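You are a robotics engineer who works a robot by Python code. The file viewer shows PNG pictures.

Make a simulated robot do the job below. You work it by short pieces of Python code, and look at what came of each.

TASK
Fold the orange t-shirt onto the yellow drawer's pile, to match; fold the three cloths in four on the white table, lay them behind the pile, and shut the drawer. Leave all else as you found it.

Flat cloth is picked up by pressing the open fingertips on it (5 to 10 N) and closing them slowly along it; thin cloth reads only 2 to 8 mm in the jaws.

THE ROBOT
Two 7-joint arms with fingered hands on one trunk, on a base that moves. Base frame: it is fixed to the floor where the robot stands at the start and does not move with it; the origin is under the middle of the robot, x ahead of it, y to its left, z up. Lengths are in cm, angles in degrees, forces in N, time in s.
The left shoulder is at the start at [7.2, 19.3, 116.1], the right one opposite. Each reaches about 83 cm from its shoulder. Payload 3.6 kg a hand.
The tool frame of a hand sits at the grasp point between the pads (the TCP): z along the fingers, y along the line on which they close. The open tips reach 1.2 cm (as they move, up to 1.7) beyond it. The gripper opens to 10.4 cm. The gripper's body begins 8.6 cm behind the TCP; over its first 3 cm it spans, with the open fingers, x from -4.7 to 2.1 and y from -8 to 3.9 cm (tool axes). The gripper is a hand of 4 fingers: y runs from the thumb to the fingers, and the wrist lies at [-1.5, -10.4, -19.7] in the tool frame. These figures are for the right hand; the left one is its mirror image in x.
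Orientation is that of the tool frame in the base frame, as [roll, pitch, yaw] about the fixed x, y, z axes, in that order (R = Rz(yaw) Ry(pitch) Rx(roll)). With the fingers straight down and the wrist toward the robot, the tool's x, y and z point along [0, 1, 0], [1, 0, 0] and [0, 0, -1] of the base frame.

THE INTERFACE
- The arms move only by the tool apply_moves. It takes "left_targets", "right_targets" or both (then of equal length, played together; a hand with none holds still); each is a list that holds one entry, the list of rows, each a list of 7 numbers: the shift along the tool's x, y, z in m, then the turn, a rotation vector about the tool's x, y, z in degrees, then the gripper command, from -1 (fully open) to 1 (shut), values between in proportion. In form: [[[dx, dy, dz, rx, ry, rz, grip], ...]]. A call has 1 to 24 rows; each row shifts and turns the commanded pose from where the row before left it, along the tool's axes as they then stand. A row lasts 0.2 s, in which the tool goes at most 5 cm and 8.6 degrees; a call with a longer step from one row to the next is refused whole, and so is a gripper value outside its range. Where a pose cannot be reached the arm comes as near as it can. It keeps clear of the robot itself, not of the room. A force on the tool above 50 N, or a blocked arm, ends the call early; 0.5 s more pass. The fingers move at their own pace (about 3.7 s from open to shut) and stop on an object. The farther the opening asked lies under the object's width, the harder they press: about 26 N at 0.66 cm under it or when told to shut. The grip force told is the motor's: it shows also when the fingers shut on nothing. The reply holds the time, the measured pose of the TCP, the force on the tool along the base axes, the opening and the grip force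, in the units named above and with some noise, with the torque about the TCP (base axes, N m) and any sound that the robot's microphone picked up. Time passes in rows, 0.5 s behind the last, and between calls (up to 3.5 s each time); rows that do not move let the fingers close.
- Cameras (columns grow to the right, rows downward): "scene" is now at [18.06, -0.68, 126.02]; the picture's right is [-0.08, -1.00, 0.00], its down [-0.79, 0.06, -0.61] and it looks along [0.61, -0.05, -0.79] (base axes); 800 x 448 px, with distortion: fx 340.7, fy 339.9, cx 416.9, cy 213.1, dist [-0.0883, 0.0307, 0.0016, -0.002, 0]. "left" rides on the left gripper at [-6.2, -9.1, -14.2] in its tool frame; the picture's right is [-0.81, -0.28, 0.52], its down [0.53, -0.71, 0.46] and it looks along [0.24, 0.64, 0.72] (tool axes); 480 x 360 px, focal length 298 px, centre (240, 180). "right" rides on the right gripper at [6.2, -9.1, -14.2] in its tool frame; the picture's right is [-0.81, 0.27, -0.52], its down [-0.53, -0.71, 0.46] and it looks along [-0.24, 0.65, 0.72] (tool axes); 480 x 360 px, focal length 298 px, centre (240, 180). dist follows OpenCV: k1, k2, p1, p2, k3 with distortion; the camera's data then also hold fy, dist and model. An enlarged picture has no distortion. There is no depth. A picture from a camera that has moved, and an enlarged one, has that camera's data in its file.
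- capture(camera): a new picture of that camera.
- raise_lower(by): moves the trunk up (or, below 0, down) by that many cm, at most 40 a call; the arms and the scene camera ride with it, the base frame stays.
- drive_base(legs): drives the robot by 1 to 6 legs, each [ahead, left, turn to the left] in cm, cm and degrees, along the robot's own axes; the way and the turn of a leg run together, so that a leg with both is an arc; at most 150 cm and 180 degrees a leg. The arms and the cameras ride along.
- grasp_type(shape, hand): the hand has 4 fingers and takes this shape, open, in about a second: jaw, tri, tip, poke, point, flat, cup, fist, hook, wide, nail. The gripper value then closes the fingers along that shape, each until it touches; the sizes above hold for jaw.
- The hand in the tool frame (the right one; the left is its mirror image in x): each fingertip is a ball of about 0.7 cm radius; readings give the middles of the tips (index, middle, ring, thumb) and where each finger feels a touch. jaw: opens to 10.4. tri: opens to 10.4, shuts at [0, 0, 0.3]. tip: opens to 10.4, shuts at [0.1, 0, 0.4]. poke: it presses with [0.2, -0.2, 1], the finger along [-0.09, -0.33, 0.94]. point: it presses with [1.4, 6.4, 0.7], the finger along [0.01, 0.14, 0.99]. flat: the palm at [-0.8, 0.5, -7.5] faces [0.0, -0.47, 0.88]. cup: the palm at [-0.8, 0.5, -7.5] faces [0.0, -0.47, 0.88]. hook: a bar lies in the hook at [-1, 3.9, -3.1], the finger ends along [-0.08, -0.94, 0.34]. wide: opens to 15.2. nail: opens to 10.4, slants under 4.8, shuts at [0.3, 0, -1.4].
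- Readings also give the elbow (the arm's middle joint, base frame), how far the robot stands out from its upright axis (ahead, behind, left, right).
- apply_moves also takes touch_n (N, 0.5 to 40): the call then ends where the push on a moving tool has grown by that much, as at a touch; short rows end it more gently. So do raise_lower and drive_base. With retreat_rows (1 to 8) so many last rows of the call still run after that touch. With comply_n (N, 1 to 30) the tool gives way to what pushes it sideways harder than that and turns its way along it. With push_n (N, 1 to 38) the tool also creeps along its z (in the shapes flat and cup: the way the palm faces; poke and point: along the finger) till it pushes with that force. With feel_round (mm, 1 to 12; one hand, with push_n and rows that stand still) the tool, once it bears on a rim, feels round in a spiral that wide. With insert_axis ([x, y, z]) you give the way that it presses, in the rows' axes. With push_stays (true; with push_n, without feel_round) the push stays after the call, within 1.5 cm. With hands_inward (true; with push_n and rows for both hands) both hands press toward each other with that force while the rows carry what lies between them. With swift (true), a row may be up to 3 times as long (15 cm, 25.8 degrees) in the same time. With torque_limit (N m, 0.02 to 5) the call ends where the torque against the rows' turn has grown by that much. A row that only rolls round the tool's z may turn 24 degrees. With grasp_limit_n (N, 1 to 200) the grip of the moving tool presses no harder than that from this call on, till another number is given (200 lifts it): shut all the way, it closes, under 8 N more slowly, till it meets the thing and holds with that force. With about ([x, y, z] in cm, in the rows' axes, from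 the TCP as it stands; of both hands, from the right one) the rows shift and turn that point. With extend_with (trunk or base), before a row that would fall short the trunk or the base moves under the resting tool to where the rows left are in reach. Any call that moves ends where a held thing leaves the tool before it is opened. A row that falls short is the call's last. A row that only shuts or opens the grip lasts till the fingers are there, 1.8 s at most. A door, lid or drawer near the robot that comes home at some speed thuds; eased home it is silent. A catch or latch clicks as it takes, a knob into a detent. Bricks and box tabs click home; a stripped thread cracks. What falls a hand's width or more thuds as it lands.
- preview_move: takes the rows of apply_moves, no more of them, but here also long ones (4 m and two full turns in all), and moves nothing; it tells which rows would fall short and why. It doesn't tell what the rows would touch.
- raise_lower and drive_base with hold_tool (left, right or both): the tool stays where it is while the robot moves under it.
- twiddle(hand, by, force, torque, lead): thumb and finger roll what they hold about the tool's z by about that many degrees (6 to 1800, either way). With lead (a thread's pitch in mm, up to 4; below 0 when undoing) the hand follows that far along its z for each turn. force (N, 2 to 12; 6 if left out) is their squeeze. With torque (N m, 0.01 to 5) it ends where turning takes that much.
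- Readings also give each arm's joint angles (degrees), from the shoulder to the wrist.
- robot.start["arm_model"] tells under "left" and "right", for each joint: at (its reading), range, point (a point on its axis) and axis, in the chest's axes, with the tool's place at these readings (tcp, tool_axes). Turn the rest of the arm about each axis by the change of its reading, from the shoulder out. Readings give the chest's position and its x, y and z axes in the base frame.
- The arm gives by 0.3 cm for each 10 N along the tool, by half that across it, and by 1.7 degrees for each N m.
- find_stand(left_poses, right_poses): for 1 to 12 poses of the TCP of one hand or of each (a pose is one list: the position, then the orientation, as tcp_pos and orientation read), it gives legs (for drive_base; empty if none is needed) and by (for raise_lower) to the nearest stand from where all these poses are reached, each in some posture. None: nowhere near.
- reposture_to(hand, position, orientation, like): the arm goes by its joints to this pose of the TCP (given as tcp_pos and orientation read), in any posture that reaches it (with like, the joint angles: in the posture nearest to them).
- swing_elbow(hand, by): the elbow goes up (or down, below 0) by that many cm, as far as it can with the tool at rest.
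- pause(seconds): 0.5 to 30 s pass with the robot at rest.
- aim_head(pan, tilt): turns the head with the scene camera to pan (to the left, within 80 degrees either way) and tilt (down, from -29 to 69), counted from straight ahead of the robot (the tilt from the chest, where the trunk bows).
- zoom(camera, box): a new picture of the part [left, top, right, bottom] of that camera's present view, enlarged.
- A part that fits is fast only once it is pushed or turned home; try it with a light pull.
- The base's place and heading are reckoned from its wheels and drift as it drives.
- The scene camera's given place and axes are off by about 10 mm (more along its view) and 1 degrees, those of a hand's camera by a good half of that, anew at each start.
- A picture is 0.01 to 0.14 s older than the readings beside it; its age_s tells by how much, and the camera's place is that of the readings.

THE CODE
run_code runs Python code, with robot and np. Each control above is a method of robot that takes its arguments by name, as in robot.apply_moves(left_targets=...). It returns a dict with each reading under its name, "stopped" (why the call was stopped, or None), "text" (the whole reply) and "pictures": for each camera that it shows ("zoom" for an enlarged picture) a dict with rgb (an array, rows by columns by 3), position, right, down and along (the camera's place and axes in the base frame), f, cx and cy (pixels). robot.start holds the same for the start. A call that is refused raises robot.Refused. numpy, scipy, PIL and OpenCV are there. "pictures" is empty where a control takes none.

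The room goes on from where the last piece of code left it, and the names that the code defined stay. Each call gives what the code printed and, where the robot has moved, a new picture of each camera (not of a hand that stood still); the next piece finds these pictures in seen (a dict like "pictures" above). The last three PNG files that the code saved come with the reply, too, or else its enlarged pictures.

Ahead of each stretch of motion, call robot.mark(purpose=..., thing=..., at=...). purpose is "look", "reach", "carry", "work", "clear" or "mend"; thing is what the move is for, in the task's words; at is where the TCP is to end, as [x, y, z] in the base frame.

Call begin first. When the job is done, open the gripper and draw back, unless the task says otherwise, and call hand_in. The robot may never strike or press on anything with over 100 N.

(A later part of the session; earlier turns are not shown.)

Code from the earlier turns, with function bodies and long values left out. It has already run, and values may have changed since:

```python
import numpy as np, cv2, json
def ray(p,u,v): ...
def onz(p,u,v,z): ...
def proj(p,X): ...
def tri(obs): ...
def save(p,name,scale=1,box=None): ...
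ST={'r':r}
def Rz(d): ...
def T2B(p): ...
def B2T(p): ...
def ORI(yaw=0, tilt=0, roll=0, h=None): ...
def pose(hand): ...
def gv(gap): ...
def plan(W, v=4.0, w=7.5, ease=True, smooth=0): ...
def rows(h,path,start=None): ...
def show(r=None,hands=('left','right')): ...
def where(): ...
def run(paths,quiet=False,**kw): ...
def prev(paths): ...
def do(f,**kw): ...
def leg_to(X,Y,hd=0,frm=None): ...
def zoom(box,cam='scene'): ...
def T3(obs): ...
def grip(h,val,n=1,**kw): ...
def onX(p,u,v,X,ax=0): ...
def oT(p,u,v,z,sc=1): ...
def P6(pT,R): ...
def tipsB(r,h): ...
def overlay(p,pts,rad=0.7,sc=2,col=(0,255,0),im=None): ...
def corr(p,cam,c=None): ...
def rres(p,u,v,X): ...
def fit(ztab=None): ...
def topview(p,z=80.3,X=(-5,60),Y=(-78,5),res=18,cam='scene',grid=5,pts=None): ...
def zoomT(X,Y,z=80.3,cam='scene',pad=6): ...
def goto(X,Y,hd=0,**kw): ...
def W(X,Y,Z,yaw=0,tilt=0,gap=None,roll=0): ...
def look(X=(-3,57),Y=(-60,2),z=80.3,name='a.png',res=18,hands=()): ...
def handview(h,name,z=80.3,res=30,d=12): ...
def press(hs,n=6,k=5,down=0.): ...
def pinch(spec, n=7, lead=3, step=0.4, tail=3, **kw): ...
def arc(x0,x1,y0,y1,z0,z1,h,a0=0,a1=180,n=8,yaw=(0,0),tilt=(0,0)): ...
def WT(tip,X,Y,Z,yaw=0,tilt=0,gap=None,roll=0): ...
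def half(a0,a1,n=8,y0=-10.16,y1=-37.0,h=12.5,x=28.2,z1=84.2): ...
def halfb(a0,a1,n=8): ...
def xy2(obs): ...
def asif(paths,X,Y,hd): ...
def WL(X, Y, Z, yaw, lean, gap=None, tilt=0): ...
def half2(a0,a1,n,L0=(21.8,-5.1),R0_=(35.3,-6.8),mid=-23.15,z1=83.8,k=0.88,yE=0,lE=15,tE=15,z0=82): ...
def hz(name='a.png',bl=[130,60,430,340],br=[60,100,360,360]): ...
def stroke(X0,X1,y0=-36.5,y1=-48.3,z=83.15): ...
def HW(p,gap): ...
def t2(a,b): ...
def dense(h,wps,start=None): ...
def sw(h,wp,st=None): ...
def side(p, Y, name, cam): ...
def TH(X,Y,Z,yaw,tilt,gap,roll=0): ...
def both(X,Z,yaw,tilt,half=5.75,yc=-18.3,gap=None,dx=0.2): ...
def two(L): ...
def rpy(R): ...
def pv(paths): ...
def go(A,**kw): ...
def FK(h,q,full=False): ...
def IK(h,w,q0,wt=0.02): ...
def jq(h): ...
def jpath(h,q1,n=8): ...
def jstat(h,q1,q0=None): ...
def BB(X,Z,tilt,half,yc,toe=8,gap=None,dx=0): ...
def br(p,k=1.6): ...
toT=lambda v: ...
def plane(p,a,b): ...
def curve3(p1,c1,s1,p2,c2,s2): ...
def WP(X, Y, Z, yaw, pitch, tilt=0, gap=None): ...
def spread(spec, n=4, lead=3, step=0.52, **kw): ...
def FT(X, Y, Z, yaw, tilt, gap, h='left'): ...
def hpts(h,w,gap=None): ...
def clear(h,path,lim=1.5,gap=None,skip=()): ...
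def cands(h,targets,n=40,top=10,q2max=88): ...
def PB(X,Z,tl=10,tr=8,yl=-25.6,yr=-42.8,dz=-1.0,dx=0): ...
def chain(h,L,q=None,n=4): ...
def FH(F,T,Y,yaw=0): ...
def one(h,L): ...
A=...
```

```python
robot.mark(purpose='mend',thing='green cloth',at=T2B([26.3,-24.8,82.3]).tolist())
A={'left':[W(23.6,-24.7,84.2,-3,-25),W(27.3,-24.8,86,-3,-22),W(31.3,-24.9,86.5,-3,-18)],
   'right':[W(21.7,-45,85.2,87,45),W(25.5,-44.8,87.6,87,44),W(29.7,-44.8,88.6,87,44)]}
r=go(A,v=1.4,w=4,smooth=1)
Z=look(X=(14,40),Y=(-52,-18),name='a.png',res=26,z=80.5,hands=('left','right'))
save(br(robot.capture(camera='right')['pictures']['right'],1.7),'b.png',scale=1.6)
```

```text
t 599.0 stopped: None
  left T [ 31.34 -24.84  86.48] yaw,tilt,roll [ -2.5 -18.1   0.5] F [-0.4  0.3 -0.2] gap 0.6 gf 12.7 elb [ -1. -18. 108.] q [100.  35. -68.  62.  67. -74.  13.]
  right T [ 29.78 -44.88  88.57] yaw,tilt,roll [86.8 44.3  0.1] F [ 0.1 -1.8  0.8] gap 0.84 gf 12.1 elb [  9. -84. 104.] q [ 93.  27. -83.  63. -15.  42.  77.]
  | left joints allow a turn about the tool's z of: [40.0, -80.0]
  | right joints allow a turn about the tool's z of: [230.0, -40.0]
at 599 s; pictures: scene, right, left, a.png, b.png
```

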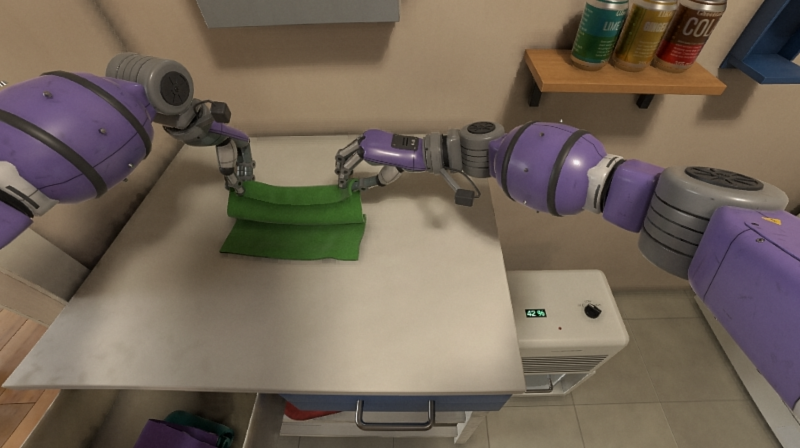

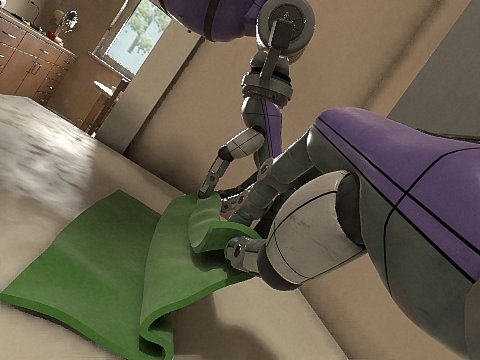

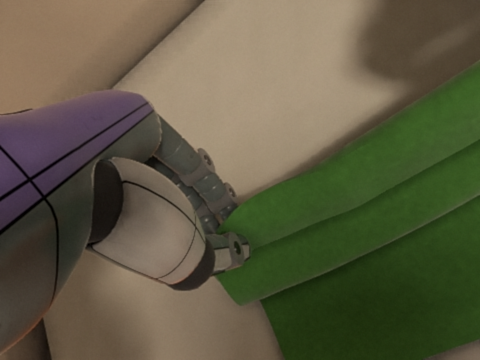

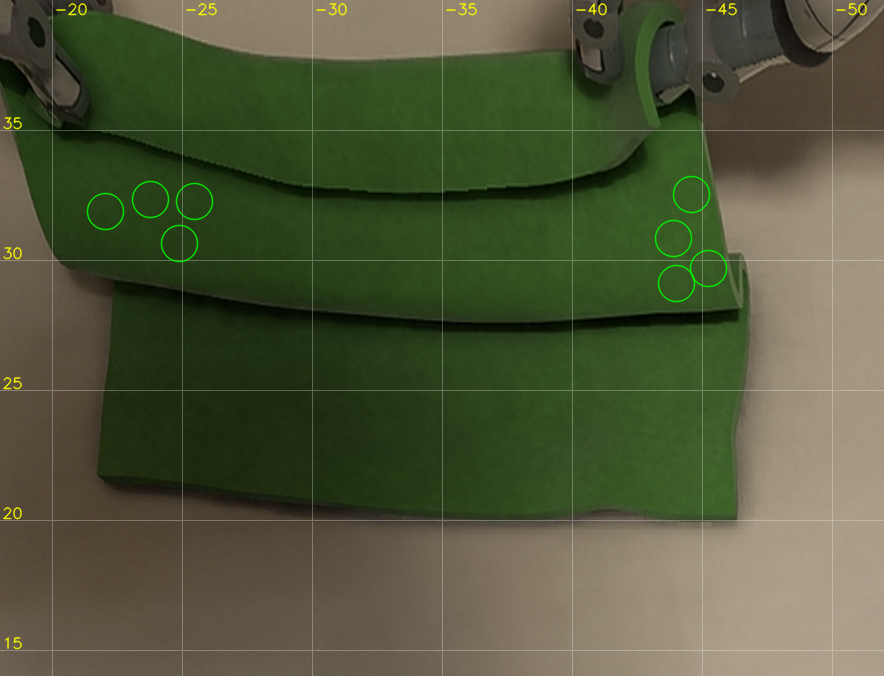

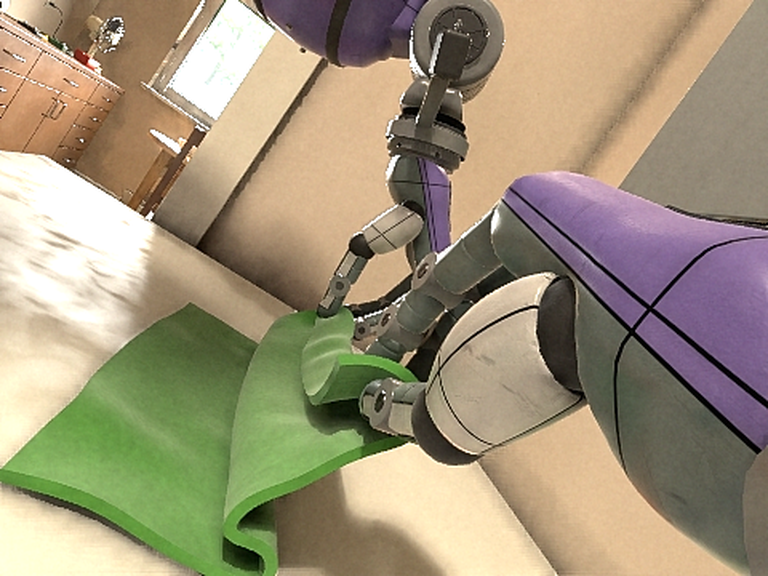

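```python
A={'left':[W(34.6,-24.9,88.0,-3,-10)],'right':[W(33.3,-44.8,90.3,87,42)]}
r=go(A,v=1.2,w=4)
Z=look(X=(14,44),Y=(-52,-18),name='a.png',res=24,z=80.5,hands=('left','right'))
save(br(robot.capture(camera='right')['pictures']['right'],1.7),'b.png',scale=1.6)
```

```text
t 600.7 stopped: None
  left T [ 34.58 -24.87  88.  ] yaw,tilt,roll [ -3.2 -10.   -0.1] F [-0.5  0.6  0.2] gap 0.6 gf 12.7 elb [ -1. -19. 108.] q [100.  35. -66.  61.  65. -67.  12.]
  right T [ 33.29 -44.75  90.34] yaw,tilt,roll [87. 42.  0.] F [-0.1 -1.7  0.7] gap 0.84 gf 11.8 elb [ 10. -81. 106.] q [ 98.  22. -85.  51. -16.  48.  81.]
  | left joints allow a turn about the tool's z of: [40.0, -80.0]
  | right joints allow a turn about the tool's z of: [200.0, -20.0]
at 601 s; pictures: scene, right, left, a.png, b.png
```

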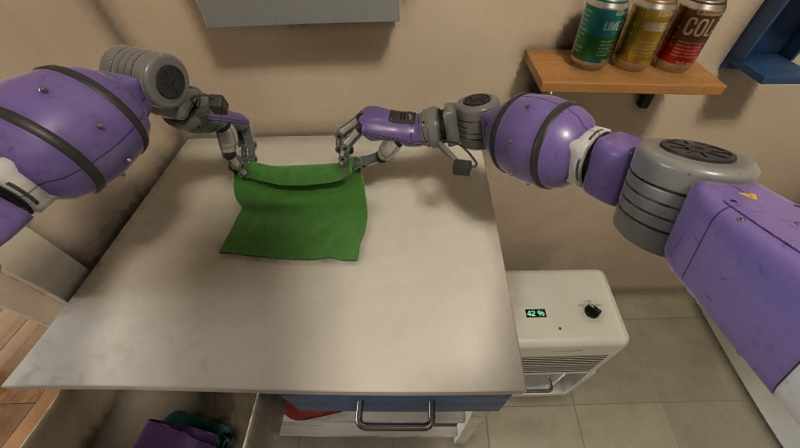

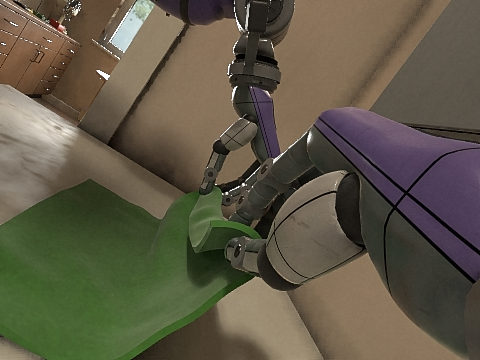

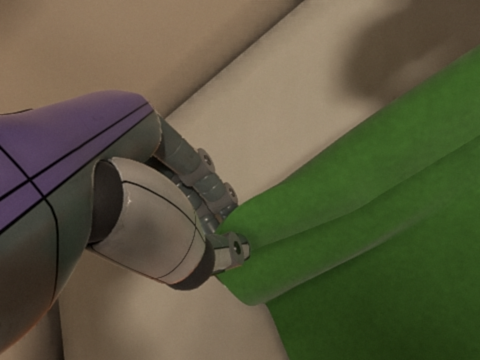

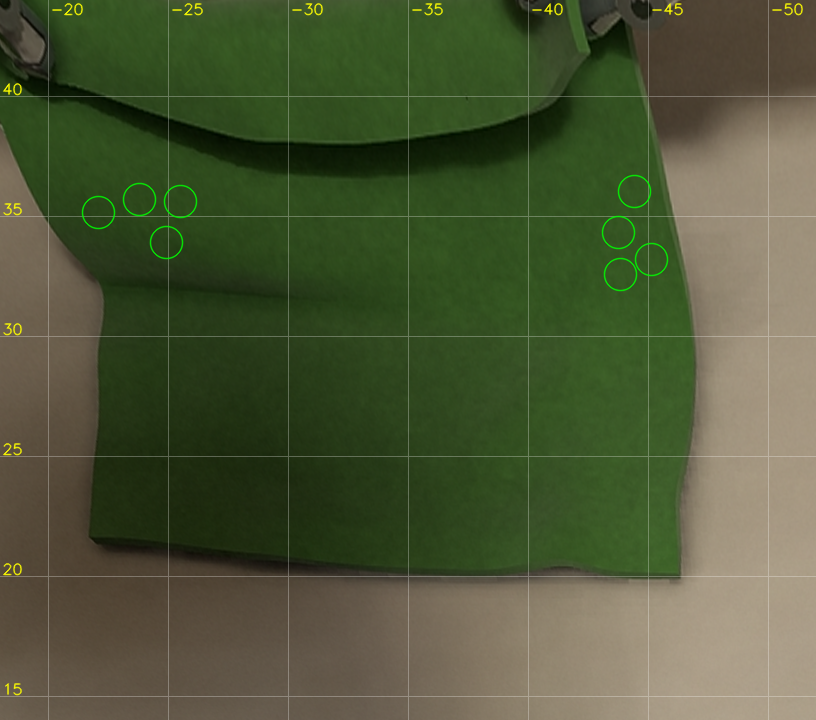

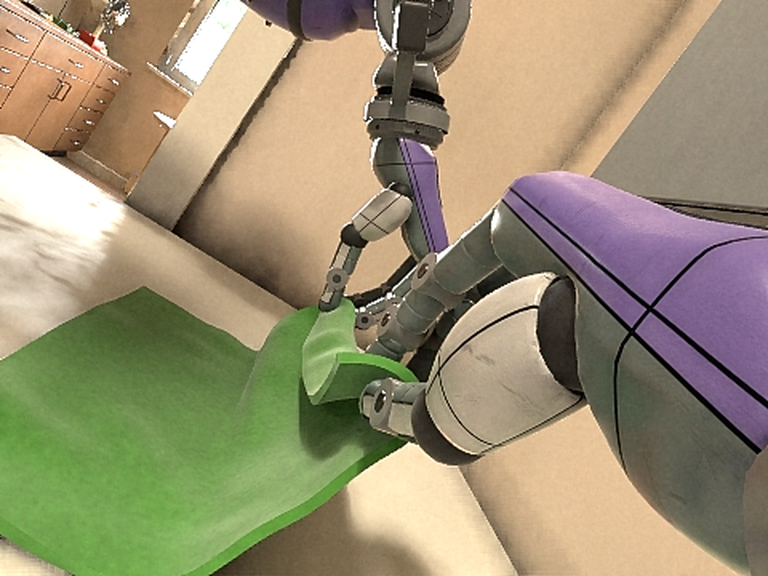

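```python
robot.mark(purpose='work',thing='green cloth',at=T2B([26.3,-24.6,82.4]).tolist())
A={'left':[W(37.6,-24.9,86.0,-3,-6)],'right':[W(34.8,-44.8,88,85,42)]}
r=go(A,v=1.2,w=4)
if r:
    A={'left':[W(35.3,-24.9,86.2,-3,-10),W(32,-24.8,86.0,-3,-17),W(28.8,-24.7,84.8,-3,-24),W(26.9,-24.6,83.5,-3,-28)],
       'right':[W(32.5,-44.8,88.6,86,43),W(28.8,-44.8,88.1,87,44),W(25.4,-44.9,86.4,87,45),W(23.2,-45,84.4,87,45)]}
    r=go(A,v=1.3,w=4,smooth=1)
Z=look(X=(14,40),Y=(-52,-18),name='a.png',res=26,z=80.5,hands=('left','right'))
save(br(zoom([120,130,400,340],'right'),1.7),'b.png',scale=1.6)
```

```text
t 602.2 stopped: None
  left T [ 37.57 -24.96  85.96] yaw,tilt,roll [-3.  -5.9 -0.1] F [-0.1  0.5 -0.2] gap 0.6 gf 13.2 elb [  1. -21. 108.] q [ 99.  30. -65.  52.  64. -60.   8.]
  right T [ 34.77 -44.85  87.99] yaw,tilt,roll [85.3 42.   0. ] F [-0.2 -1.7  0.9] gap 0.84 gf 12.4 elb [ 10. -78. 105.] q [ 96.  17. -84.  41. -15.  51.  78.]
  | left joints allow a turn about the tool's z of: [20.0, -70.0]
  | right joints allow a turn about the tool's z of: [190.0, -10.0]
t 605.1 stopped: None
  left T [ 26.9  -24.6   83.56] yaw,tilt,roll [ -2.9 -28.1   0. ] F [-0.2  0.3  0.1] gap 0.56 gf 13.2 elb [ -1. -18. 108.] q [ 98.  36. -70.  62.  70. -80.  12.]
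  right T [ 23.28 -44.91  84.41] yaw,tilt,roll [86.9 44.9  0.1] F [ 0.  -1.7  0.8] gap 0.84 gf 11.7 elb [  6. -87. 101.] q [ 84.  33. -82.  78. -16.  33.  72.]
  | left joints allow a turn about the tool's z of: [40.0, -80.0]
  | right joints allow a turn about the tool's z of: [220.0, -260.0]
at 605 s; pictures: scene, right, left, a.png, b.png
```

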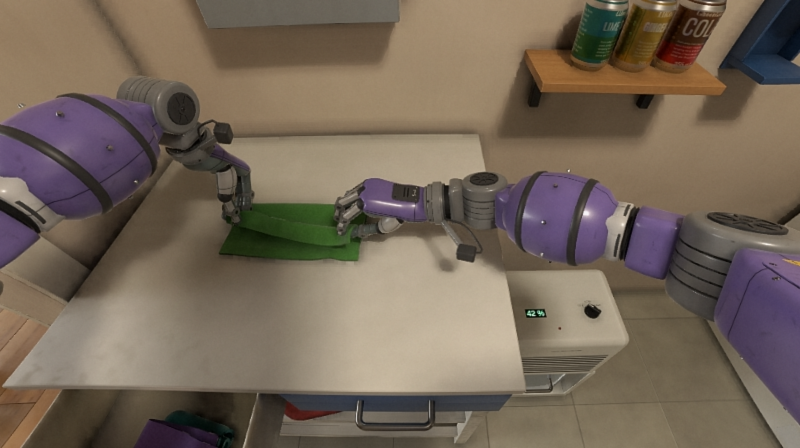

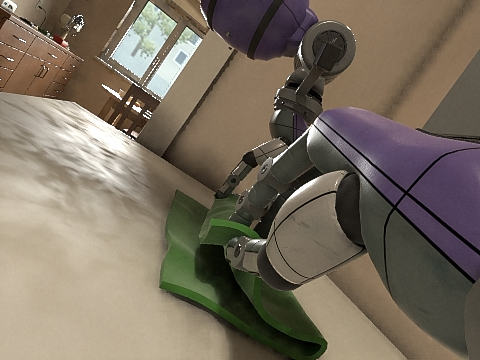

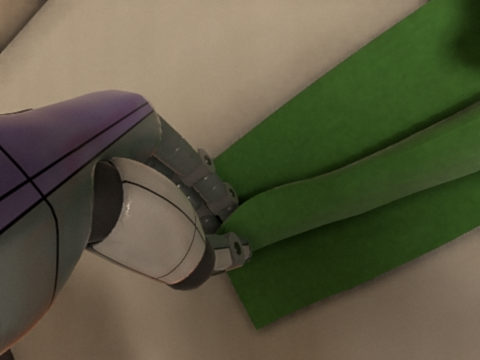

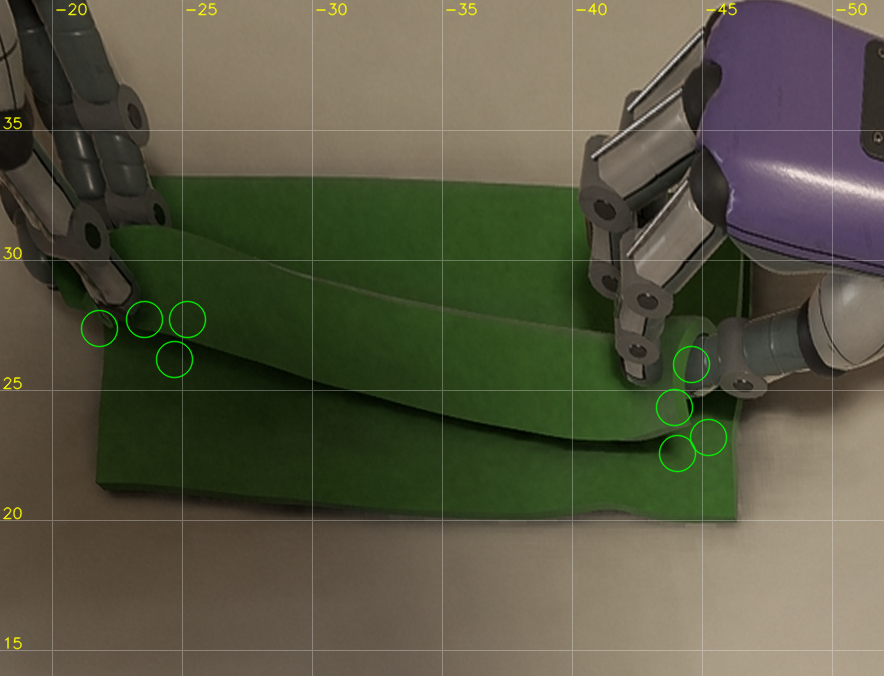

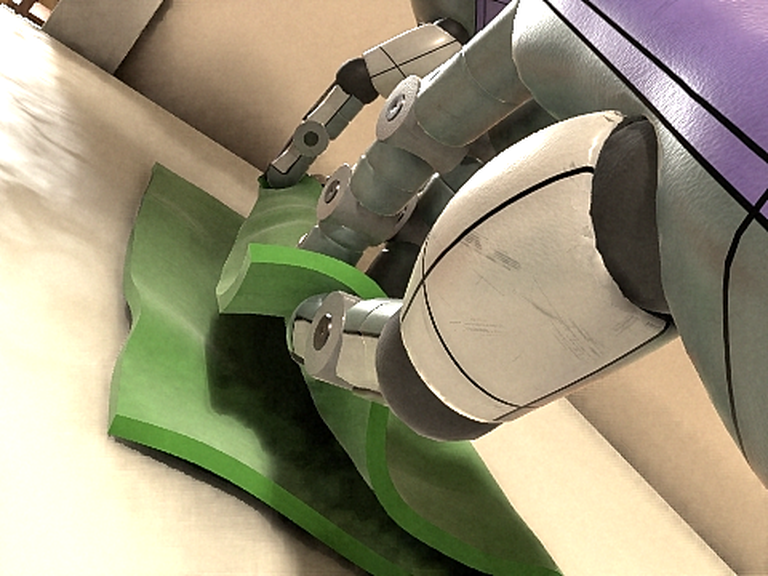

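```python
A={'left':[W(26.3,-24.5,82.9,-3,-30),W(26.2,-24.5,82.4,-3,-30)],'right':[W(22.2,-45,83.6,87,45),W(21.7,-45.1,82.9,87,45)]}
r=go(A,v=0.6,ease=False)
robot.mark(purpose='clear',thing='green cloth',at=T2B([24.5,-24.5,84]).tolist())
r=go({'left':[FH((26.9,81.85),(24.0,83.4),-24.5,-3),FH((26.9,82.0),(21.9,84.0),-24.5,-3)]},v=0.3,w=2,ease=False,grasp_limit_n=200)
Z=look(X=(14,40),Y=(-52,-18),name='a.png',res=26,z=80.8,hands=('left','right'))
save(br(zoom([120,130,400,340],'right'),1.7),'b.png',scale=1.6)
save(br(zoom([140,120,420,330],'left'),1.8),'c.png',scale=1.6)
```

```text
t 606.2 stopped: None
  left T [ 26.24 -24.54  82.4 ] yaw,tilt,roll [ -3.1 -29.8  -0.2] F [0.2 0.4 1.1] gap 0.56 gf 12.8 elb [ -1. -18. 107.] q [ 96.  35. -70.  61.  70. -80.  12.]
  right T [ 21.63 -45.09  82.87] yaw,tilt,roll [86.9 44.8  0.1] F [-0.  -1.6  0.9] gap 0.84 gf 12.0 elb [  5. -87. 100.] q [ 80.  34. -81.  80. -16.  32.  70.]
  | left joints allow a turn about the tool's z of: [40.0, -80.0]
  | right joints allow a turn about the tool's z of: [210.0, -250.0]
t 608.1 stopped: None
  left T [ 24.44 -24.64  83.31] yaw,tilt,roll [ -3.  -20.6   0.3] F [ 0.1  0.3 -0.3] gap 3.84 gf 0.1 elb [ -6. -14. 107.] q [ 92.  46. -68.  81.  66. -74.  21.]
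  | left joints allow a turn about the tool's z of: [60.0, -110.0]
at 608 s; pictures: scene, right, left, a.png, b.png, c.png
```

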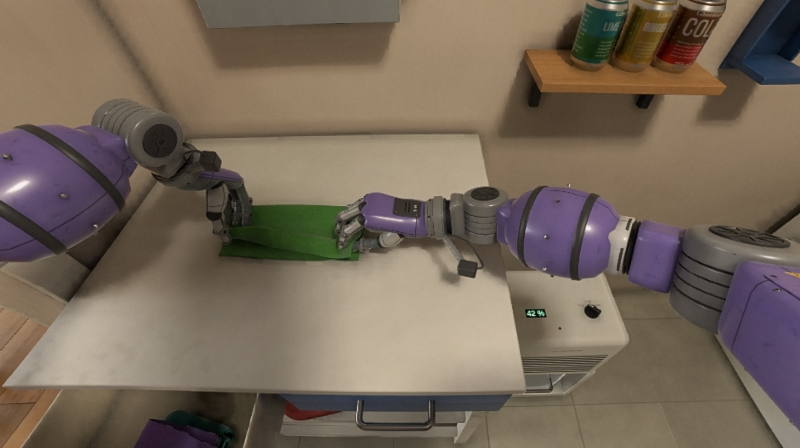

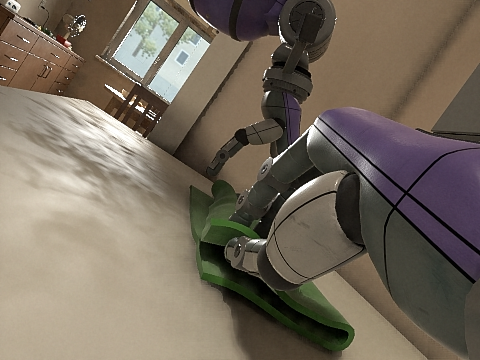

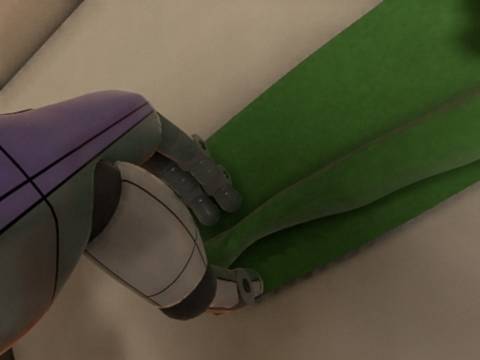

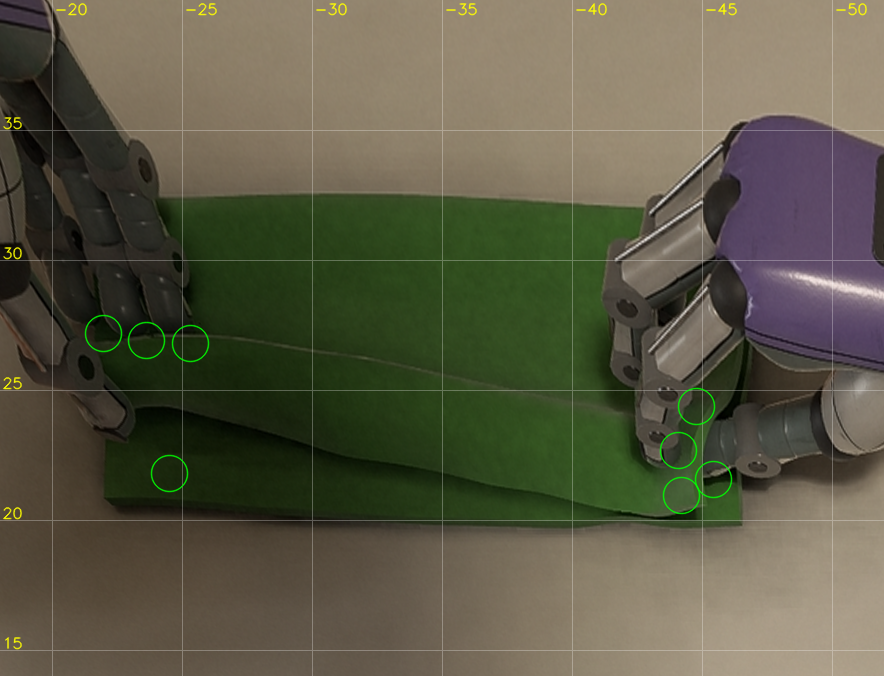

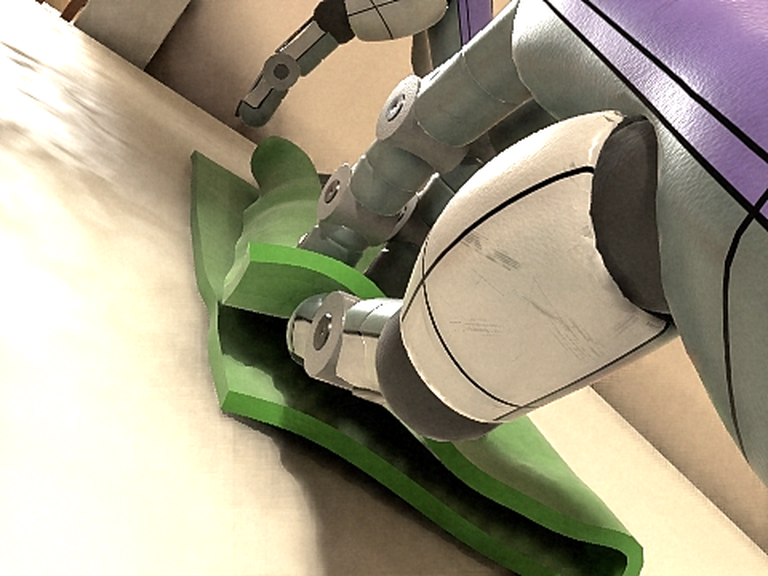

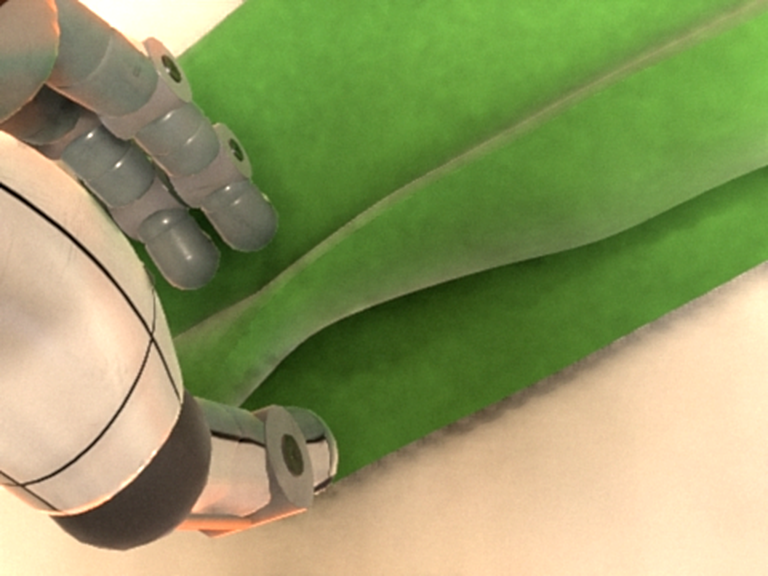

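```python
robot.mark(purpose='work',thing='green cloth',at=T2B([26.5,-25.8,82]).tolist())
L=[FH((27.6,83.2),(22.9,83.6),-25.6,-3),FH((28.4,83.2),(23.9,83.25),-25.8,-3),FH((29.6,82.7),(25.3,82.7),-25.8,-3),FH((30.4,81.85),(26.2,81.7),-25.8,-3)]
r=go({'left':L},v=0.6,w=4,ease=False)
save(br(zoom([120,130,400,340],'right'),1.7),'b.png',scale=1.6)
save(br(zoom([140,120,420,330],'left'),1.8),'c.png',scale=1.6)
save(br(zoom([205,195,325,275]),1.8),'a.png')
print([B2T(q) for q in tipsB(ST['r'],'left')])
```

```text
t 610.8 stopped: None
  left T [ 28.26 -25.91  82.2 ] yaw,tilt,roll [-3.1  3.6 -0.1] F [-1.2  0.5  2.7] gap 2.98 gf 6.6 elb [-10. -13. 105.] q [ 83.  52. -66.  92.  47. -50.  34.]
  | left joints allow a turn about the tool's z of: [90.0, -140.0]
[array([ 30.3 , -26.7 ,  81.93]), array([ 30.45, -24.91,  81.91]), array([ 30.51, -23.26,  82.19]), array([ 26.17, -25.78,  81.84])]
at 611 s; pictures: scene, left, b.png, c.png, a.png
```

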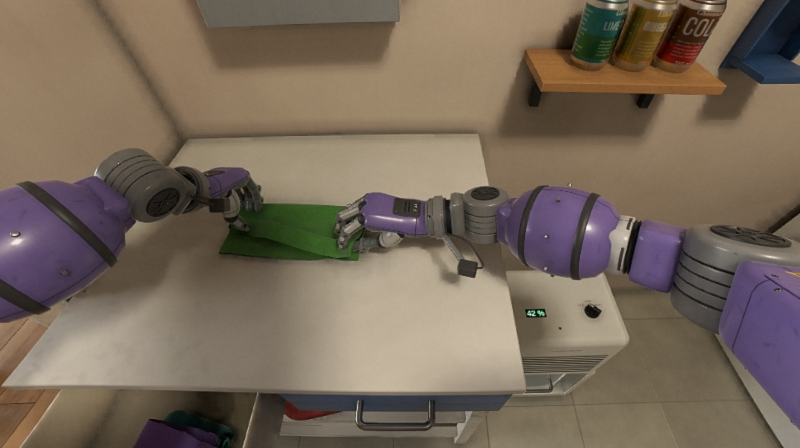

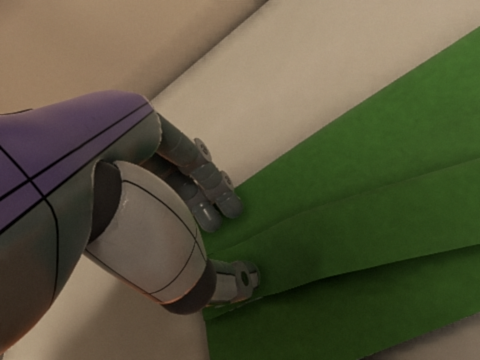

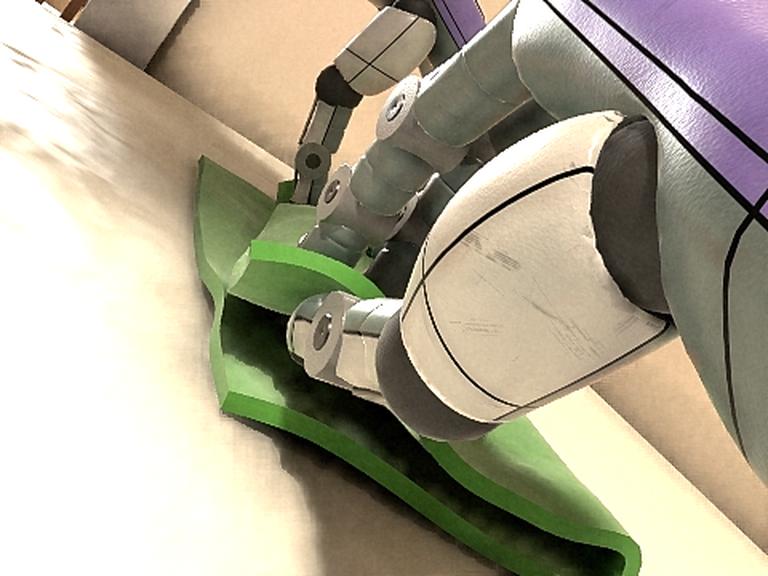

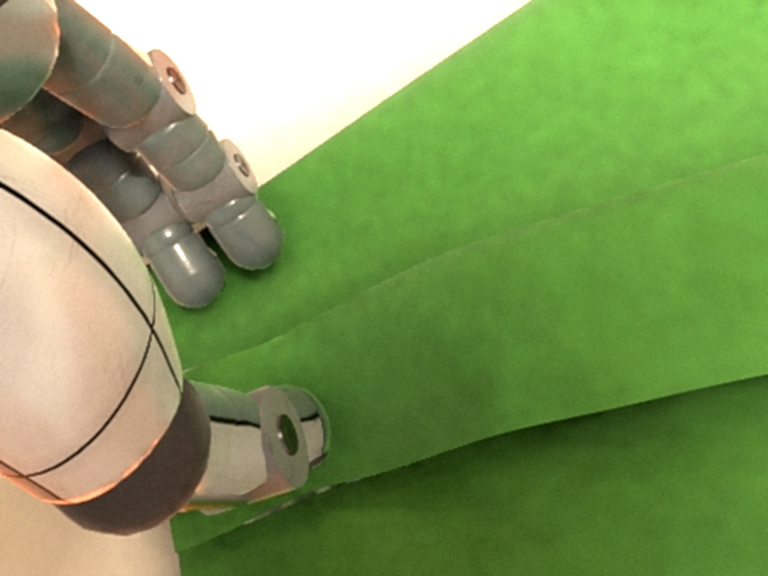

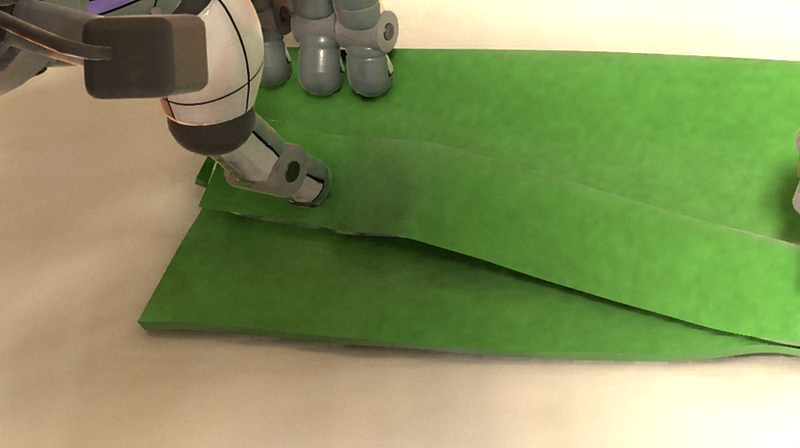

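```python
L=[FH((30.4,81.5),(26.0,81.75),-25.8,-3),FH((30.4,81.5),(24.8,81.65),-25.7,-3),FH((30.4,81.5),(23.4,81.5),-25.6,-3),FH((30.4,81.5),(21.9,81.5),-25.5,-3)]
r=go({'left':L},v=0.27,w=2,ease=False)
save(br(zoom([120,130,400,340],'right'),1.7),'b.png',scale=1.6)
save(br(zoom([140,120,460,360],'left'),1.8),'c.png',scale=1.6)
Z=look(X=(14,40),Y=(-52,-18),name='a.png',res=26,z=80.8,hands=('left','right'))
print([B2T(q) for q in tipsB(ST['r'],'left')])
```

```text
t 613.5 stopped: None
  left T [ 26.22 -25.69  81.7 ] yaw,tilt,roll [-2.8  1.3  0.1] F [-0.5  0.2  1.6] gap 7.48 gf 0.1 elb [-11. -12. 105.] q [ 82.  54. -66.  95.  48. -52.  35.]
  | left joints allow a turn about the tool's z of: [100.0, -150.0]
[array([ 30.84, -26.38,  81.51]), array([ 30.97, -24.77,  81.36]), array([ 30.71, -23.18,  81.82]), array([ 21.92, -25.58,  81.28])]
at 613 s; pictures: scene, left, b.png, c.png, a.png
```

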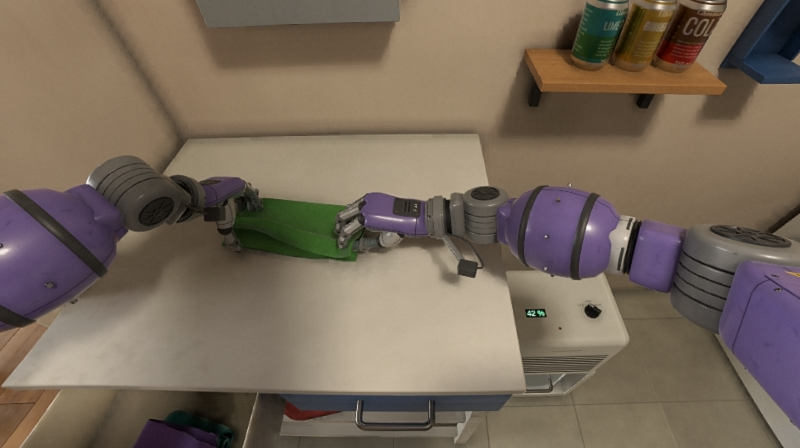

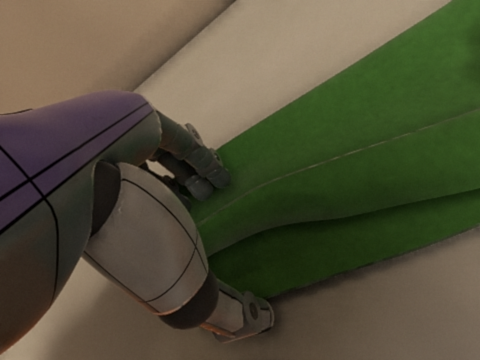

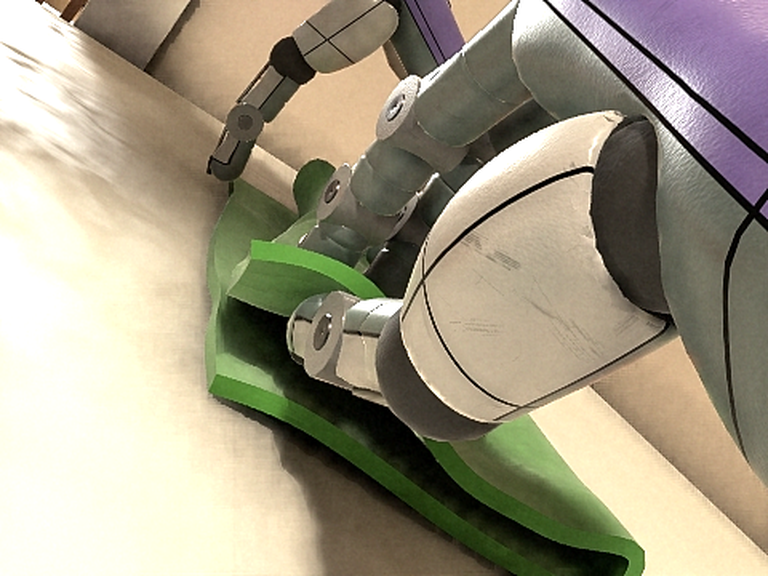

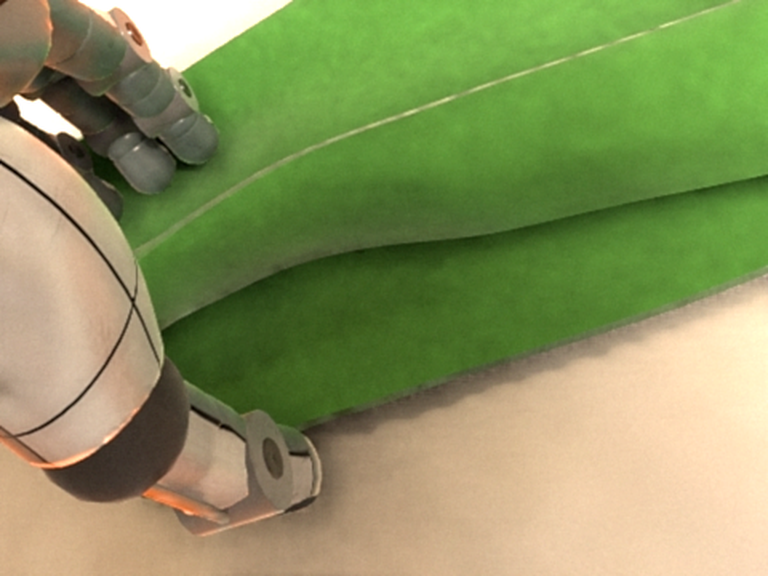

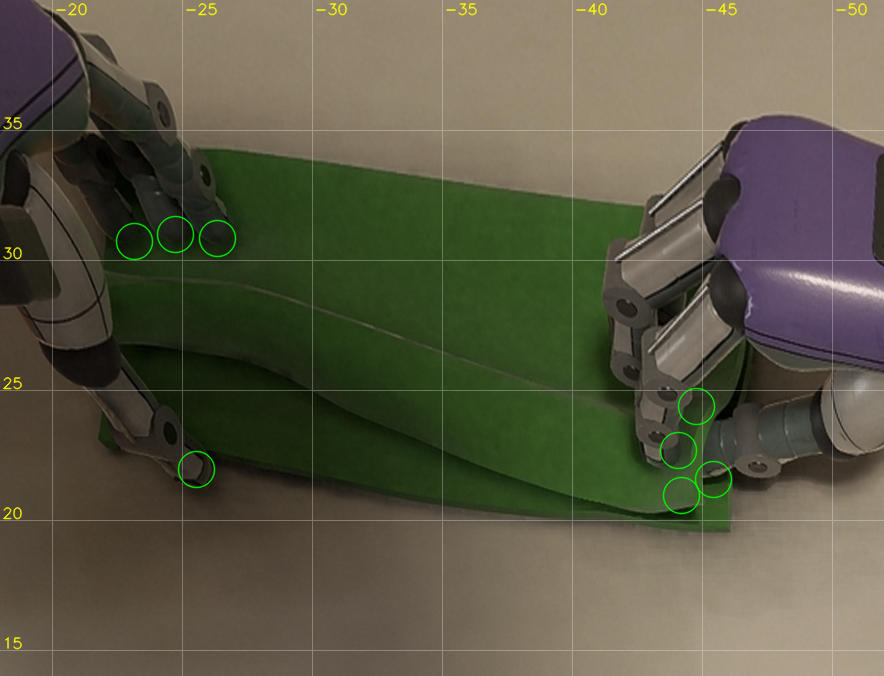

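```python
robot.mark(purpose='mend',thing='green cloth',at=T2B([31.5,-26.5,81.4]).tolist())
A={'left':[W(26.3,-25.7,82.6,-3,1,7.2),W(26.5,-25.8,85.5,-4,0,6.4)],
   'right':[TH(21.5,-45.7,82.2,87,45,2.2),TH(21.5,-48.6,82.1,87,45,3.0)]}
r=go(A,v=[0.3,1.2],ease=False,grasp_limit_n=200)
A={'left':[W(28,-26,86.3,-6,-2,5),W(30.5,-26.5,86.3,-8,-5,4),W(32,-26.8,85.5,-8,-7,3.6)],
   'right':[W(22.5,-48.5,87.5,78,30,3.3),W(26.5,-46,88,40,10,3.5),W(30.3,-42.8,85.5,-1,-7,3.6)]}
r=go(A,v=3.5,smooth=1)
Z=look(X=(14,40),Y=(-52,-18),name='a.png',res=26,z=81.3,hands=('left','right'))
p=robot.capture(camera='left')['pictures']['left'];q=robot.capture(camera='right')['pictures']['right']
save(np.clip(np.vstack([topview(p,81.3,(19,39),(-50,-18),26,cam='left',grid=2)*1.5,topview(q,81.3,(19,39),(-50,-18),26,cam='right',grid=2)*1.8]),0,255).astype(np.uint8),'c.png')
```

```text
t 615.2 stopped: None
  left T [ 26.44 -25.74  85.47] yaw,tilt,roll [-4.1 -0.1  0. ] F [-0.2  0.4  0.2] gap 5.72 gf 0.0 elb [-10. -11. 107.] q [ 87.  55. -66.  96.  54. -56.  32.]
  right T [ 21.57 -47.3   83.78] yaw,tilt,roll [86.9 45.1 -0.3] F [-0.1 -1.7  0.9] gap 2.8 gf 0.1 elb [  4. -89. 100.] q [ 80.  38. -80.  83. -15.  32.  70.]
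  | left joints allow a turn about the tool's z of: [100.0, -150.0]
  | right joints allow a turn about the tool's z of: [210.0, -250.0]
t 618.8 stopped: None
  left T [ 32.05 -26.75  85.53] yaw,tilt,roll [-8.  -6.9 -0.1] F [-0.3  0.4 -0.2] gap 3.72 gf 0.1 elb [ -3. -16. 107.] q [ 95.  41. -67.  74.  63. -62.  15.]
  right T [ 30.39 -42.79  85.6 ] yaw,tilt,roll [-0.9 -7.2  0.1] F [ 0.2 -1.2  0. ] gap 3.44 gf 0.1 elb [ 12. -69. 117.] q [ 123.    0. -117.   68.   72.  -62.   88.]
  | left joints allow a turn about the tool's z of: [50.0, -50.0]
  | right joints allow a turn about the tool's z of: [40.0, -90.0]
at 619 s; pictures: scene, right, left, a.png, c.png
```

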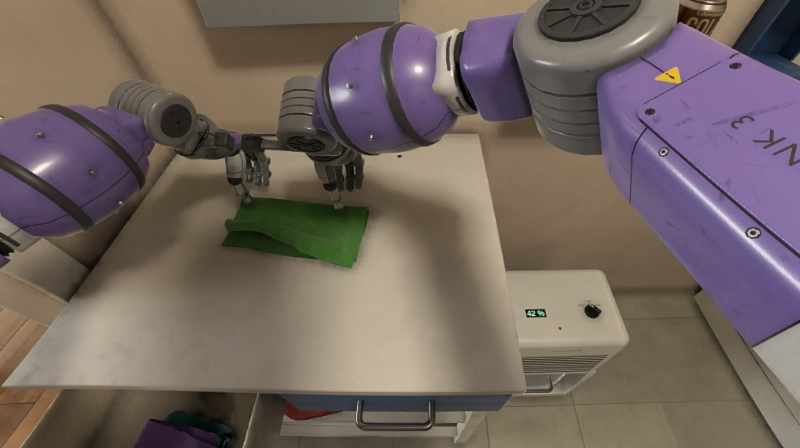

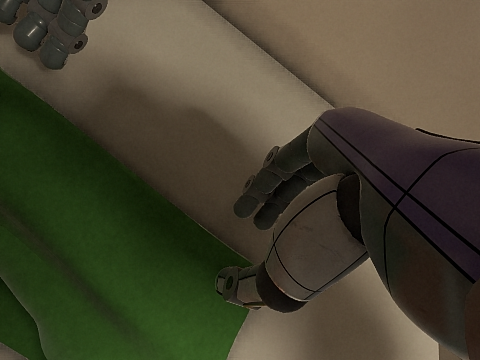

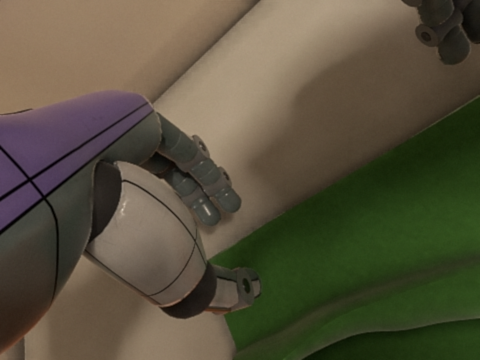

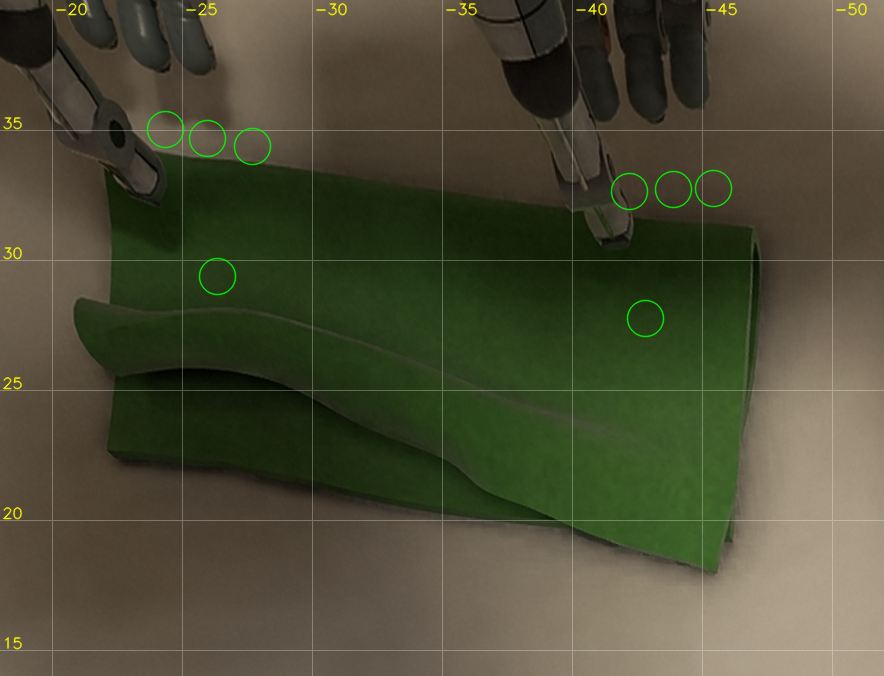

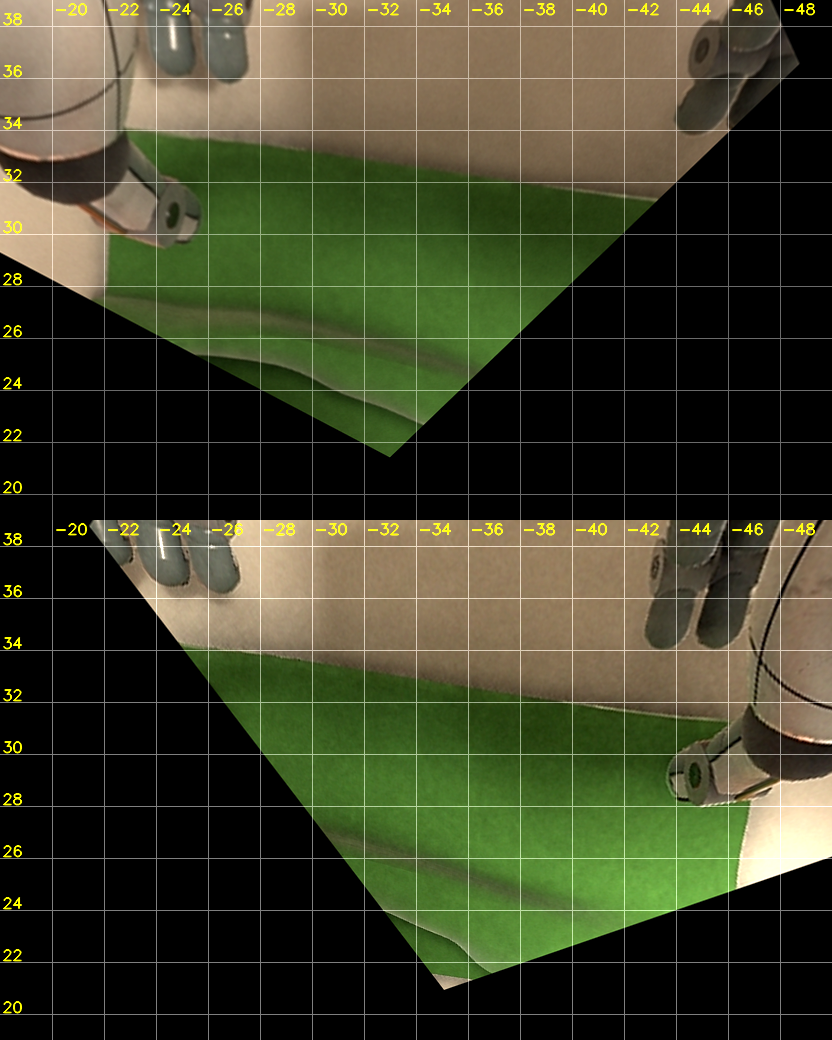

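```python
A={'left':[W(32.85,-27.0,81.7,-8,-7,3.6)],'right':[W(30.55,-42.9,81.7,-6,-7,3.6)]}
r=go(A,v=1.5)
pinch({'left':(3.6,-0.5),'right':(3.6,-0.5)},n=5,lead=3,grasp_limit_n=15)
save(br(zoom([140,150,380,350],'left'),1.6),'a.png',scale=1.4);save(br(zoom([140,150,380,350],'right'),2.0),'b.png',scale=1.4)
save(br(zoom([215,165,385,275]),1.7),'c.png')
```

```text
t 620.2 stopped: None
  left T [ 32.79 -27.03  81.71] yaw,tilt,roll [-8.  -6.9  0. ] F [-0.3  0.7  0.4] gap 3.72 gf 0.1 elb [ -3. -18. 105.] q [ 92.  38. -68.  68.  62. -57.  13.]
  right T [ 30.53 -42.88  81.69] yaw,tilt,roll [-6.2 -7.   0.1] F [ 0.  -1.6  0.4] gap 3.46 gf 0.1 elb [ 11. -68. 113.] q [ 116.   -2. -114.   63.   66.  -64.   91.]
  | left joints allow a turn about the tool's z of: [40.0, -40.0]
  | right joints allow a turn about the tool's z of: [40.0, -90.0]
t 623.7 stopped: None
  left T [ 31.27 -26.86  81.32] yaw,tilt,roll [-8.  -7.  -0.1] F [ 1.1 -0.8  5.3] gap 1.12 gf 14.5 elb [ -4. -17. 105.] q [ 90.  40. -68.  73.  61. -57.  15.]
  right T [ 28.97 -42.69  81.32] yaw,tilt,roll [-6.2 -6.9  0.2] F [ 1.6 -1.4  5. ] gap 0.96 gf 14.5 elb [ 11. -68. 113.] q [ 115.   -1. -114.   67.   64.  -66.   95.]
  | left_mean force: [1.22, 0.81, 4.98]
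  | right_mean force: [1.8, 0.09, 4.88]
  | right_touch: [[0.93, 1.23, 1.23], -, -, -]
  | left joints allow a turn about the tool's z of: [50.0, -40.0]
  | right joints allow a turn about the tool's z of: [40.0, -100.0]
at 624 s; pictures: scene, right, left, a.png, b.png, c.png
```

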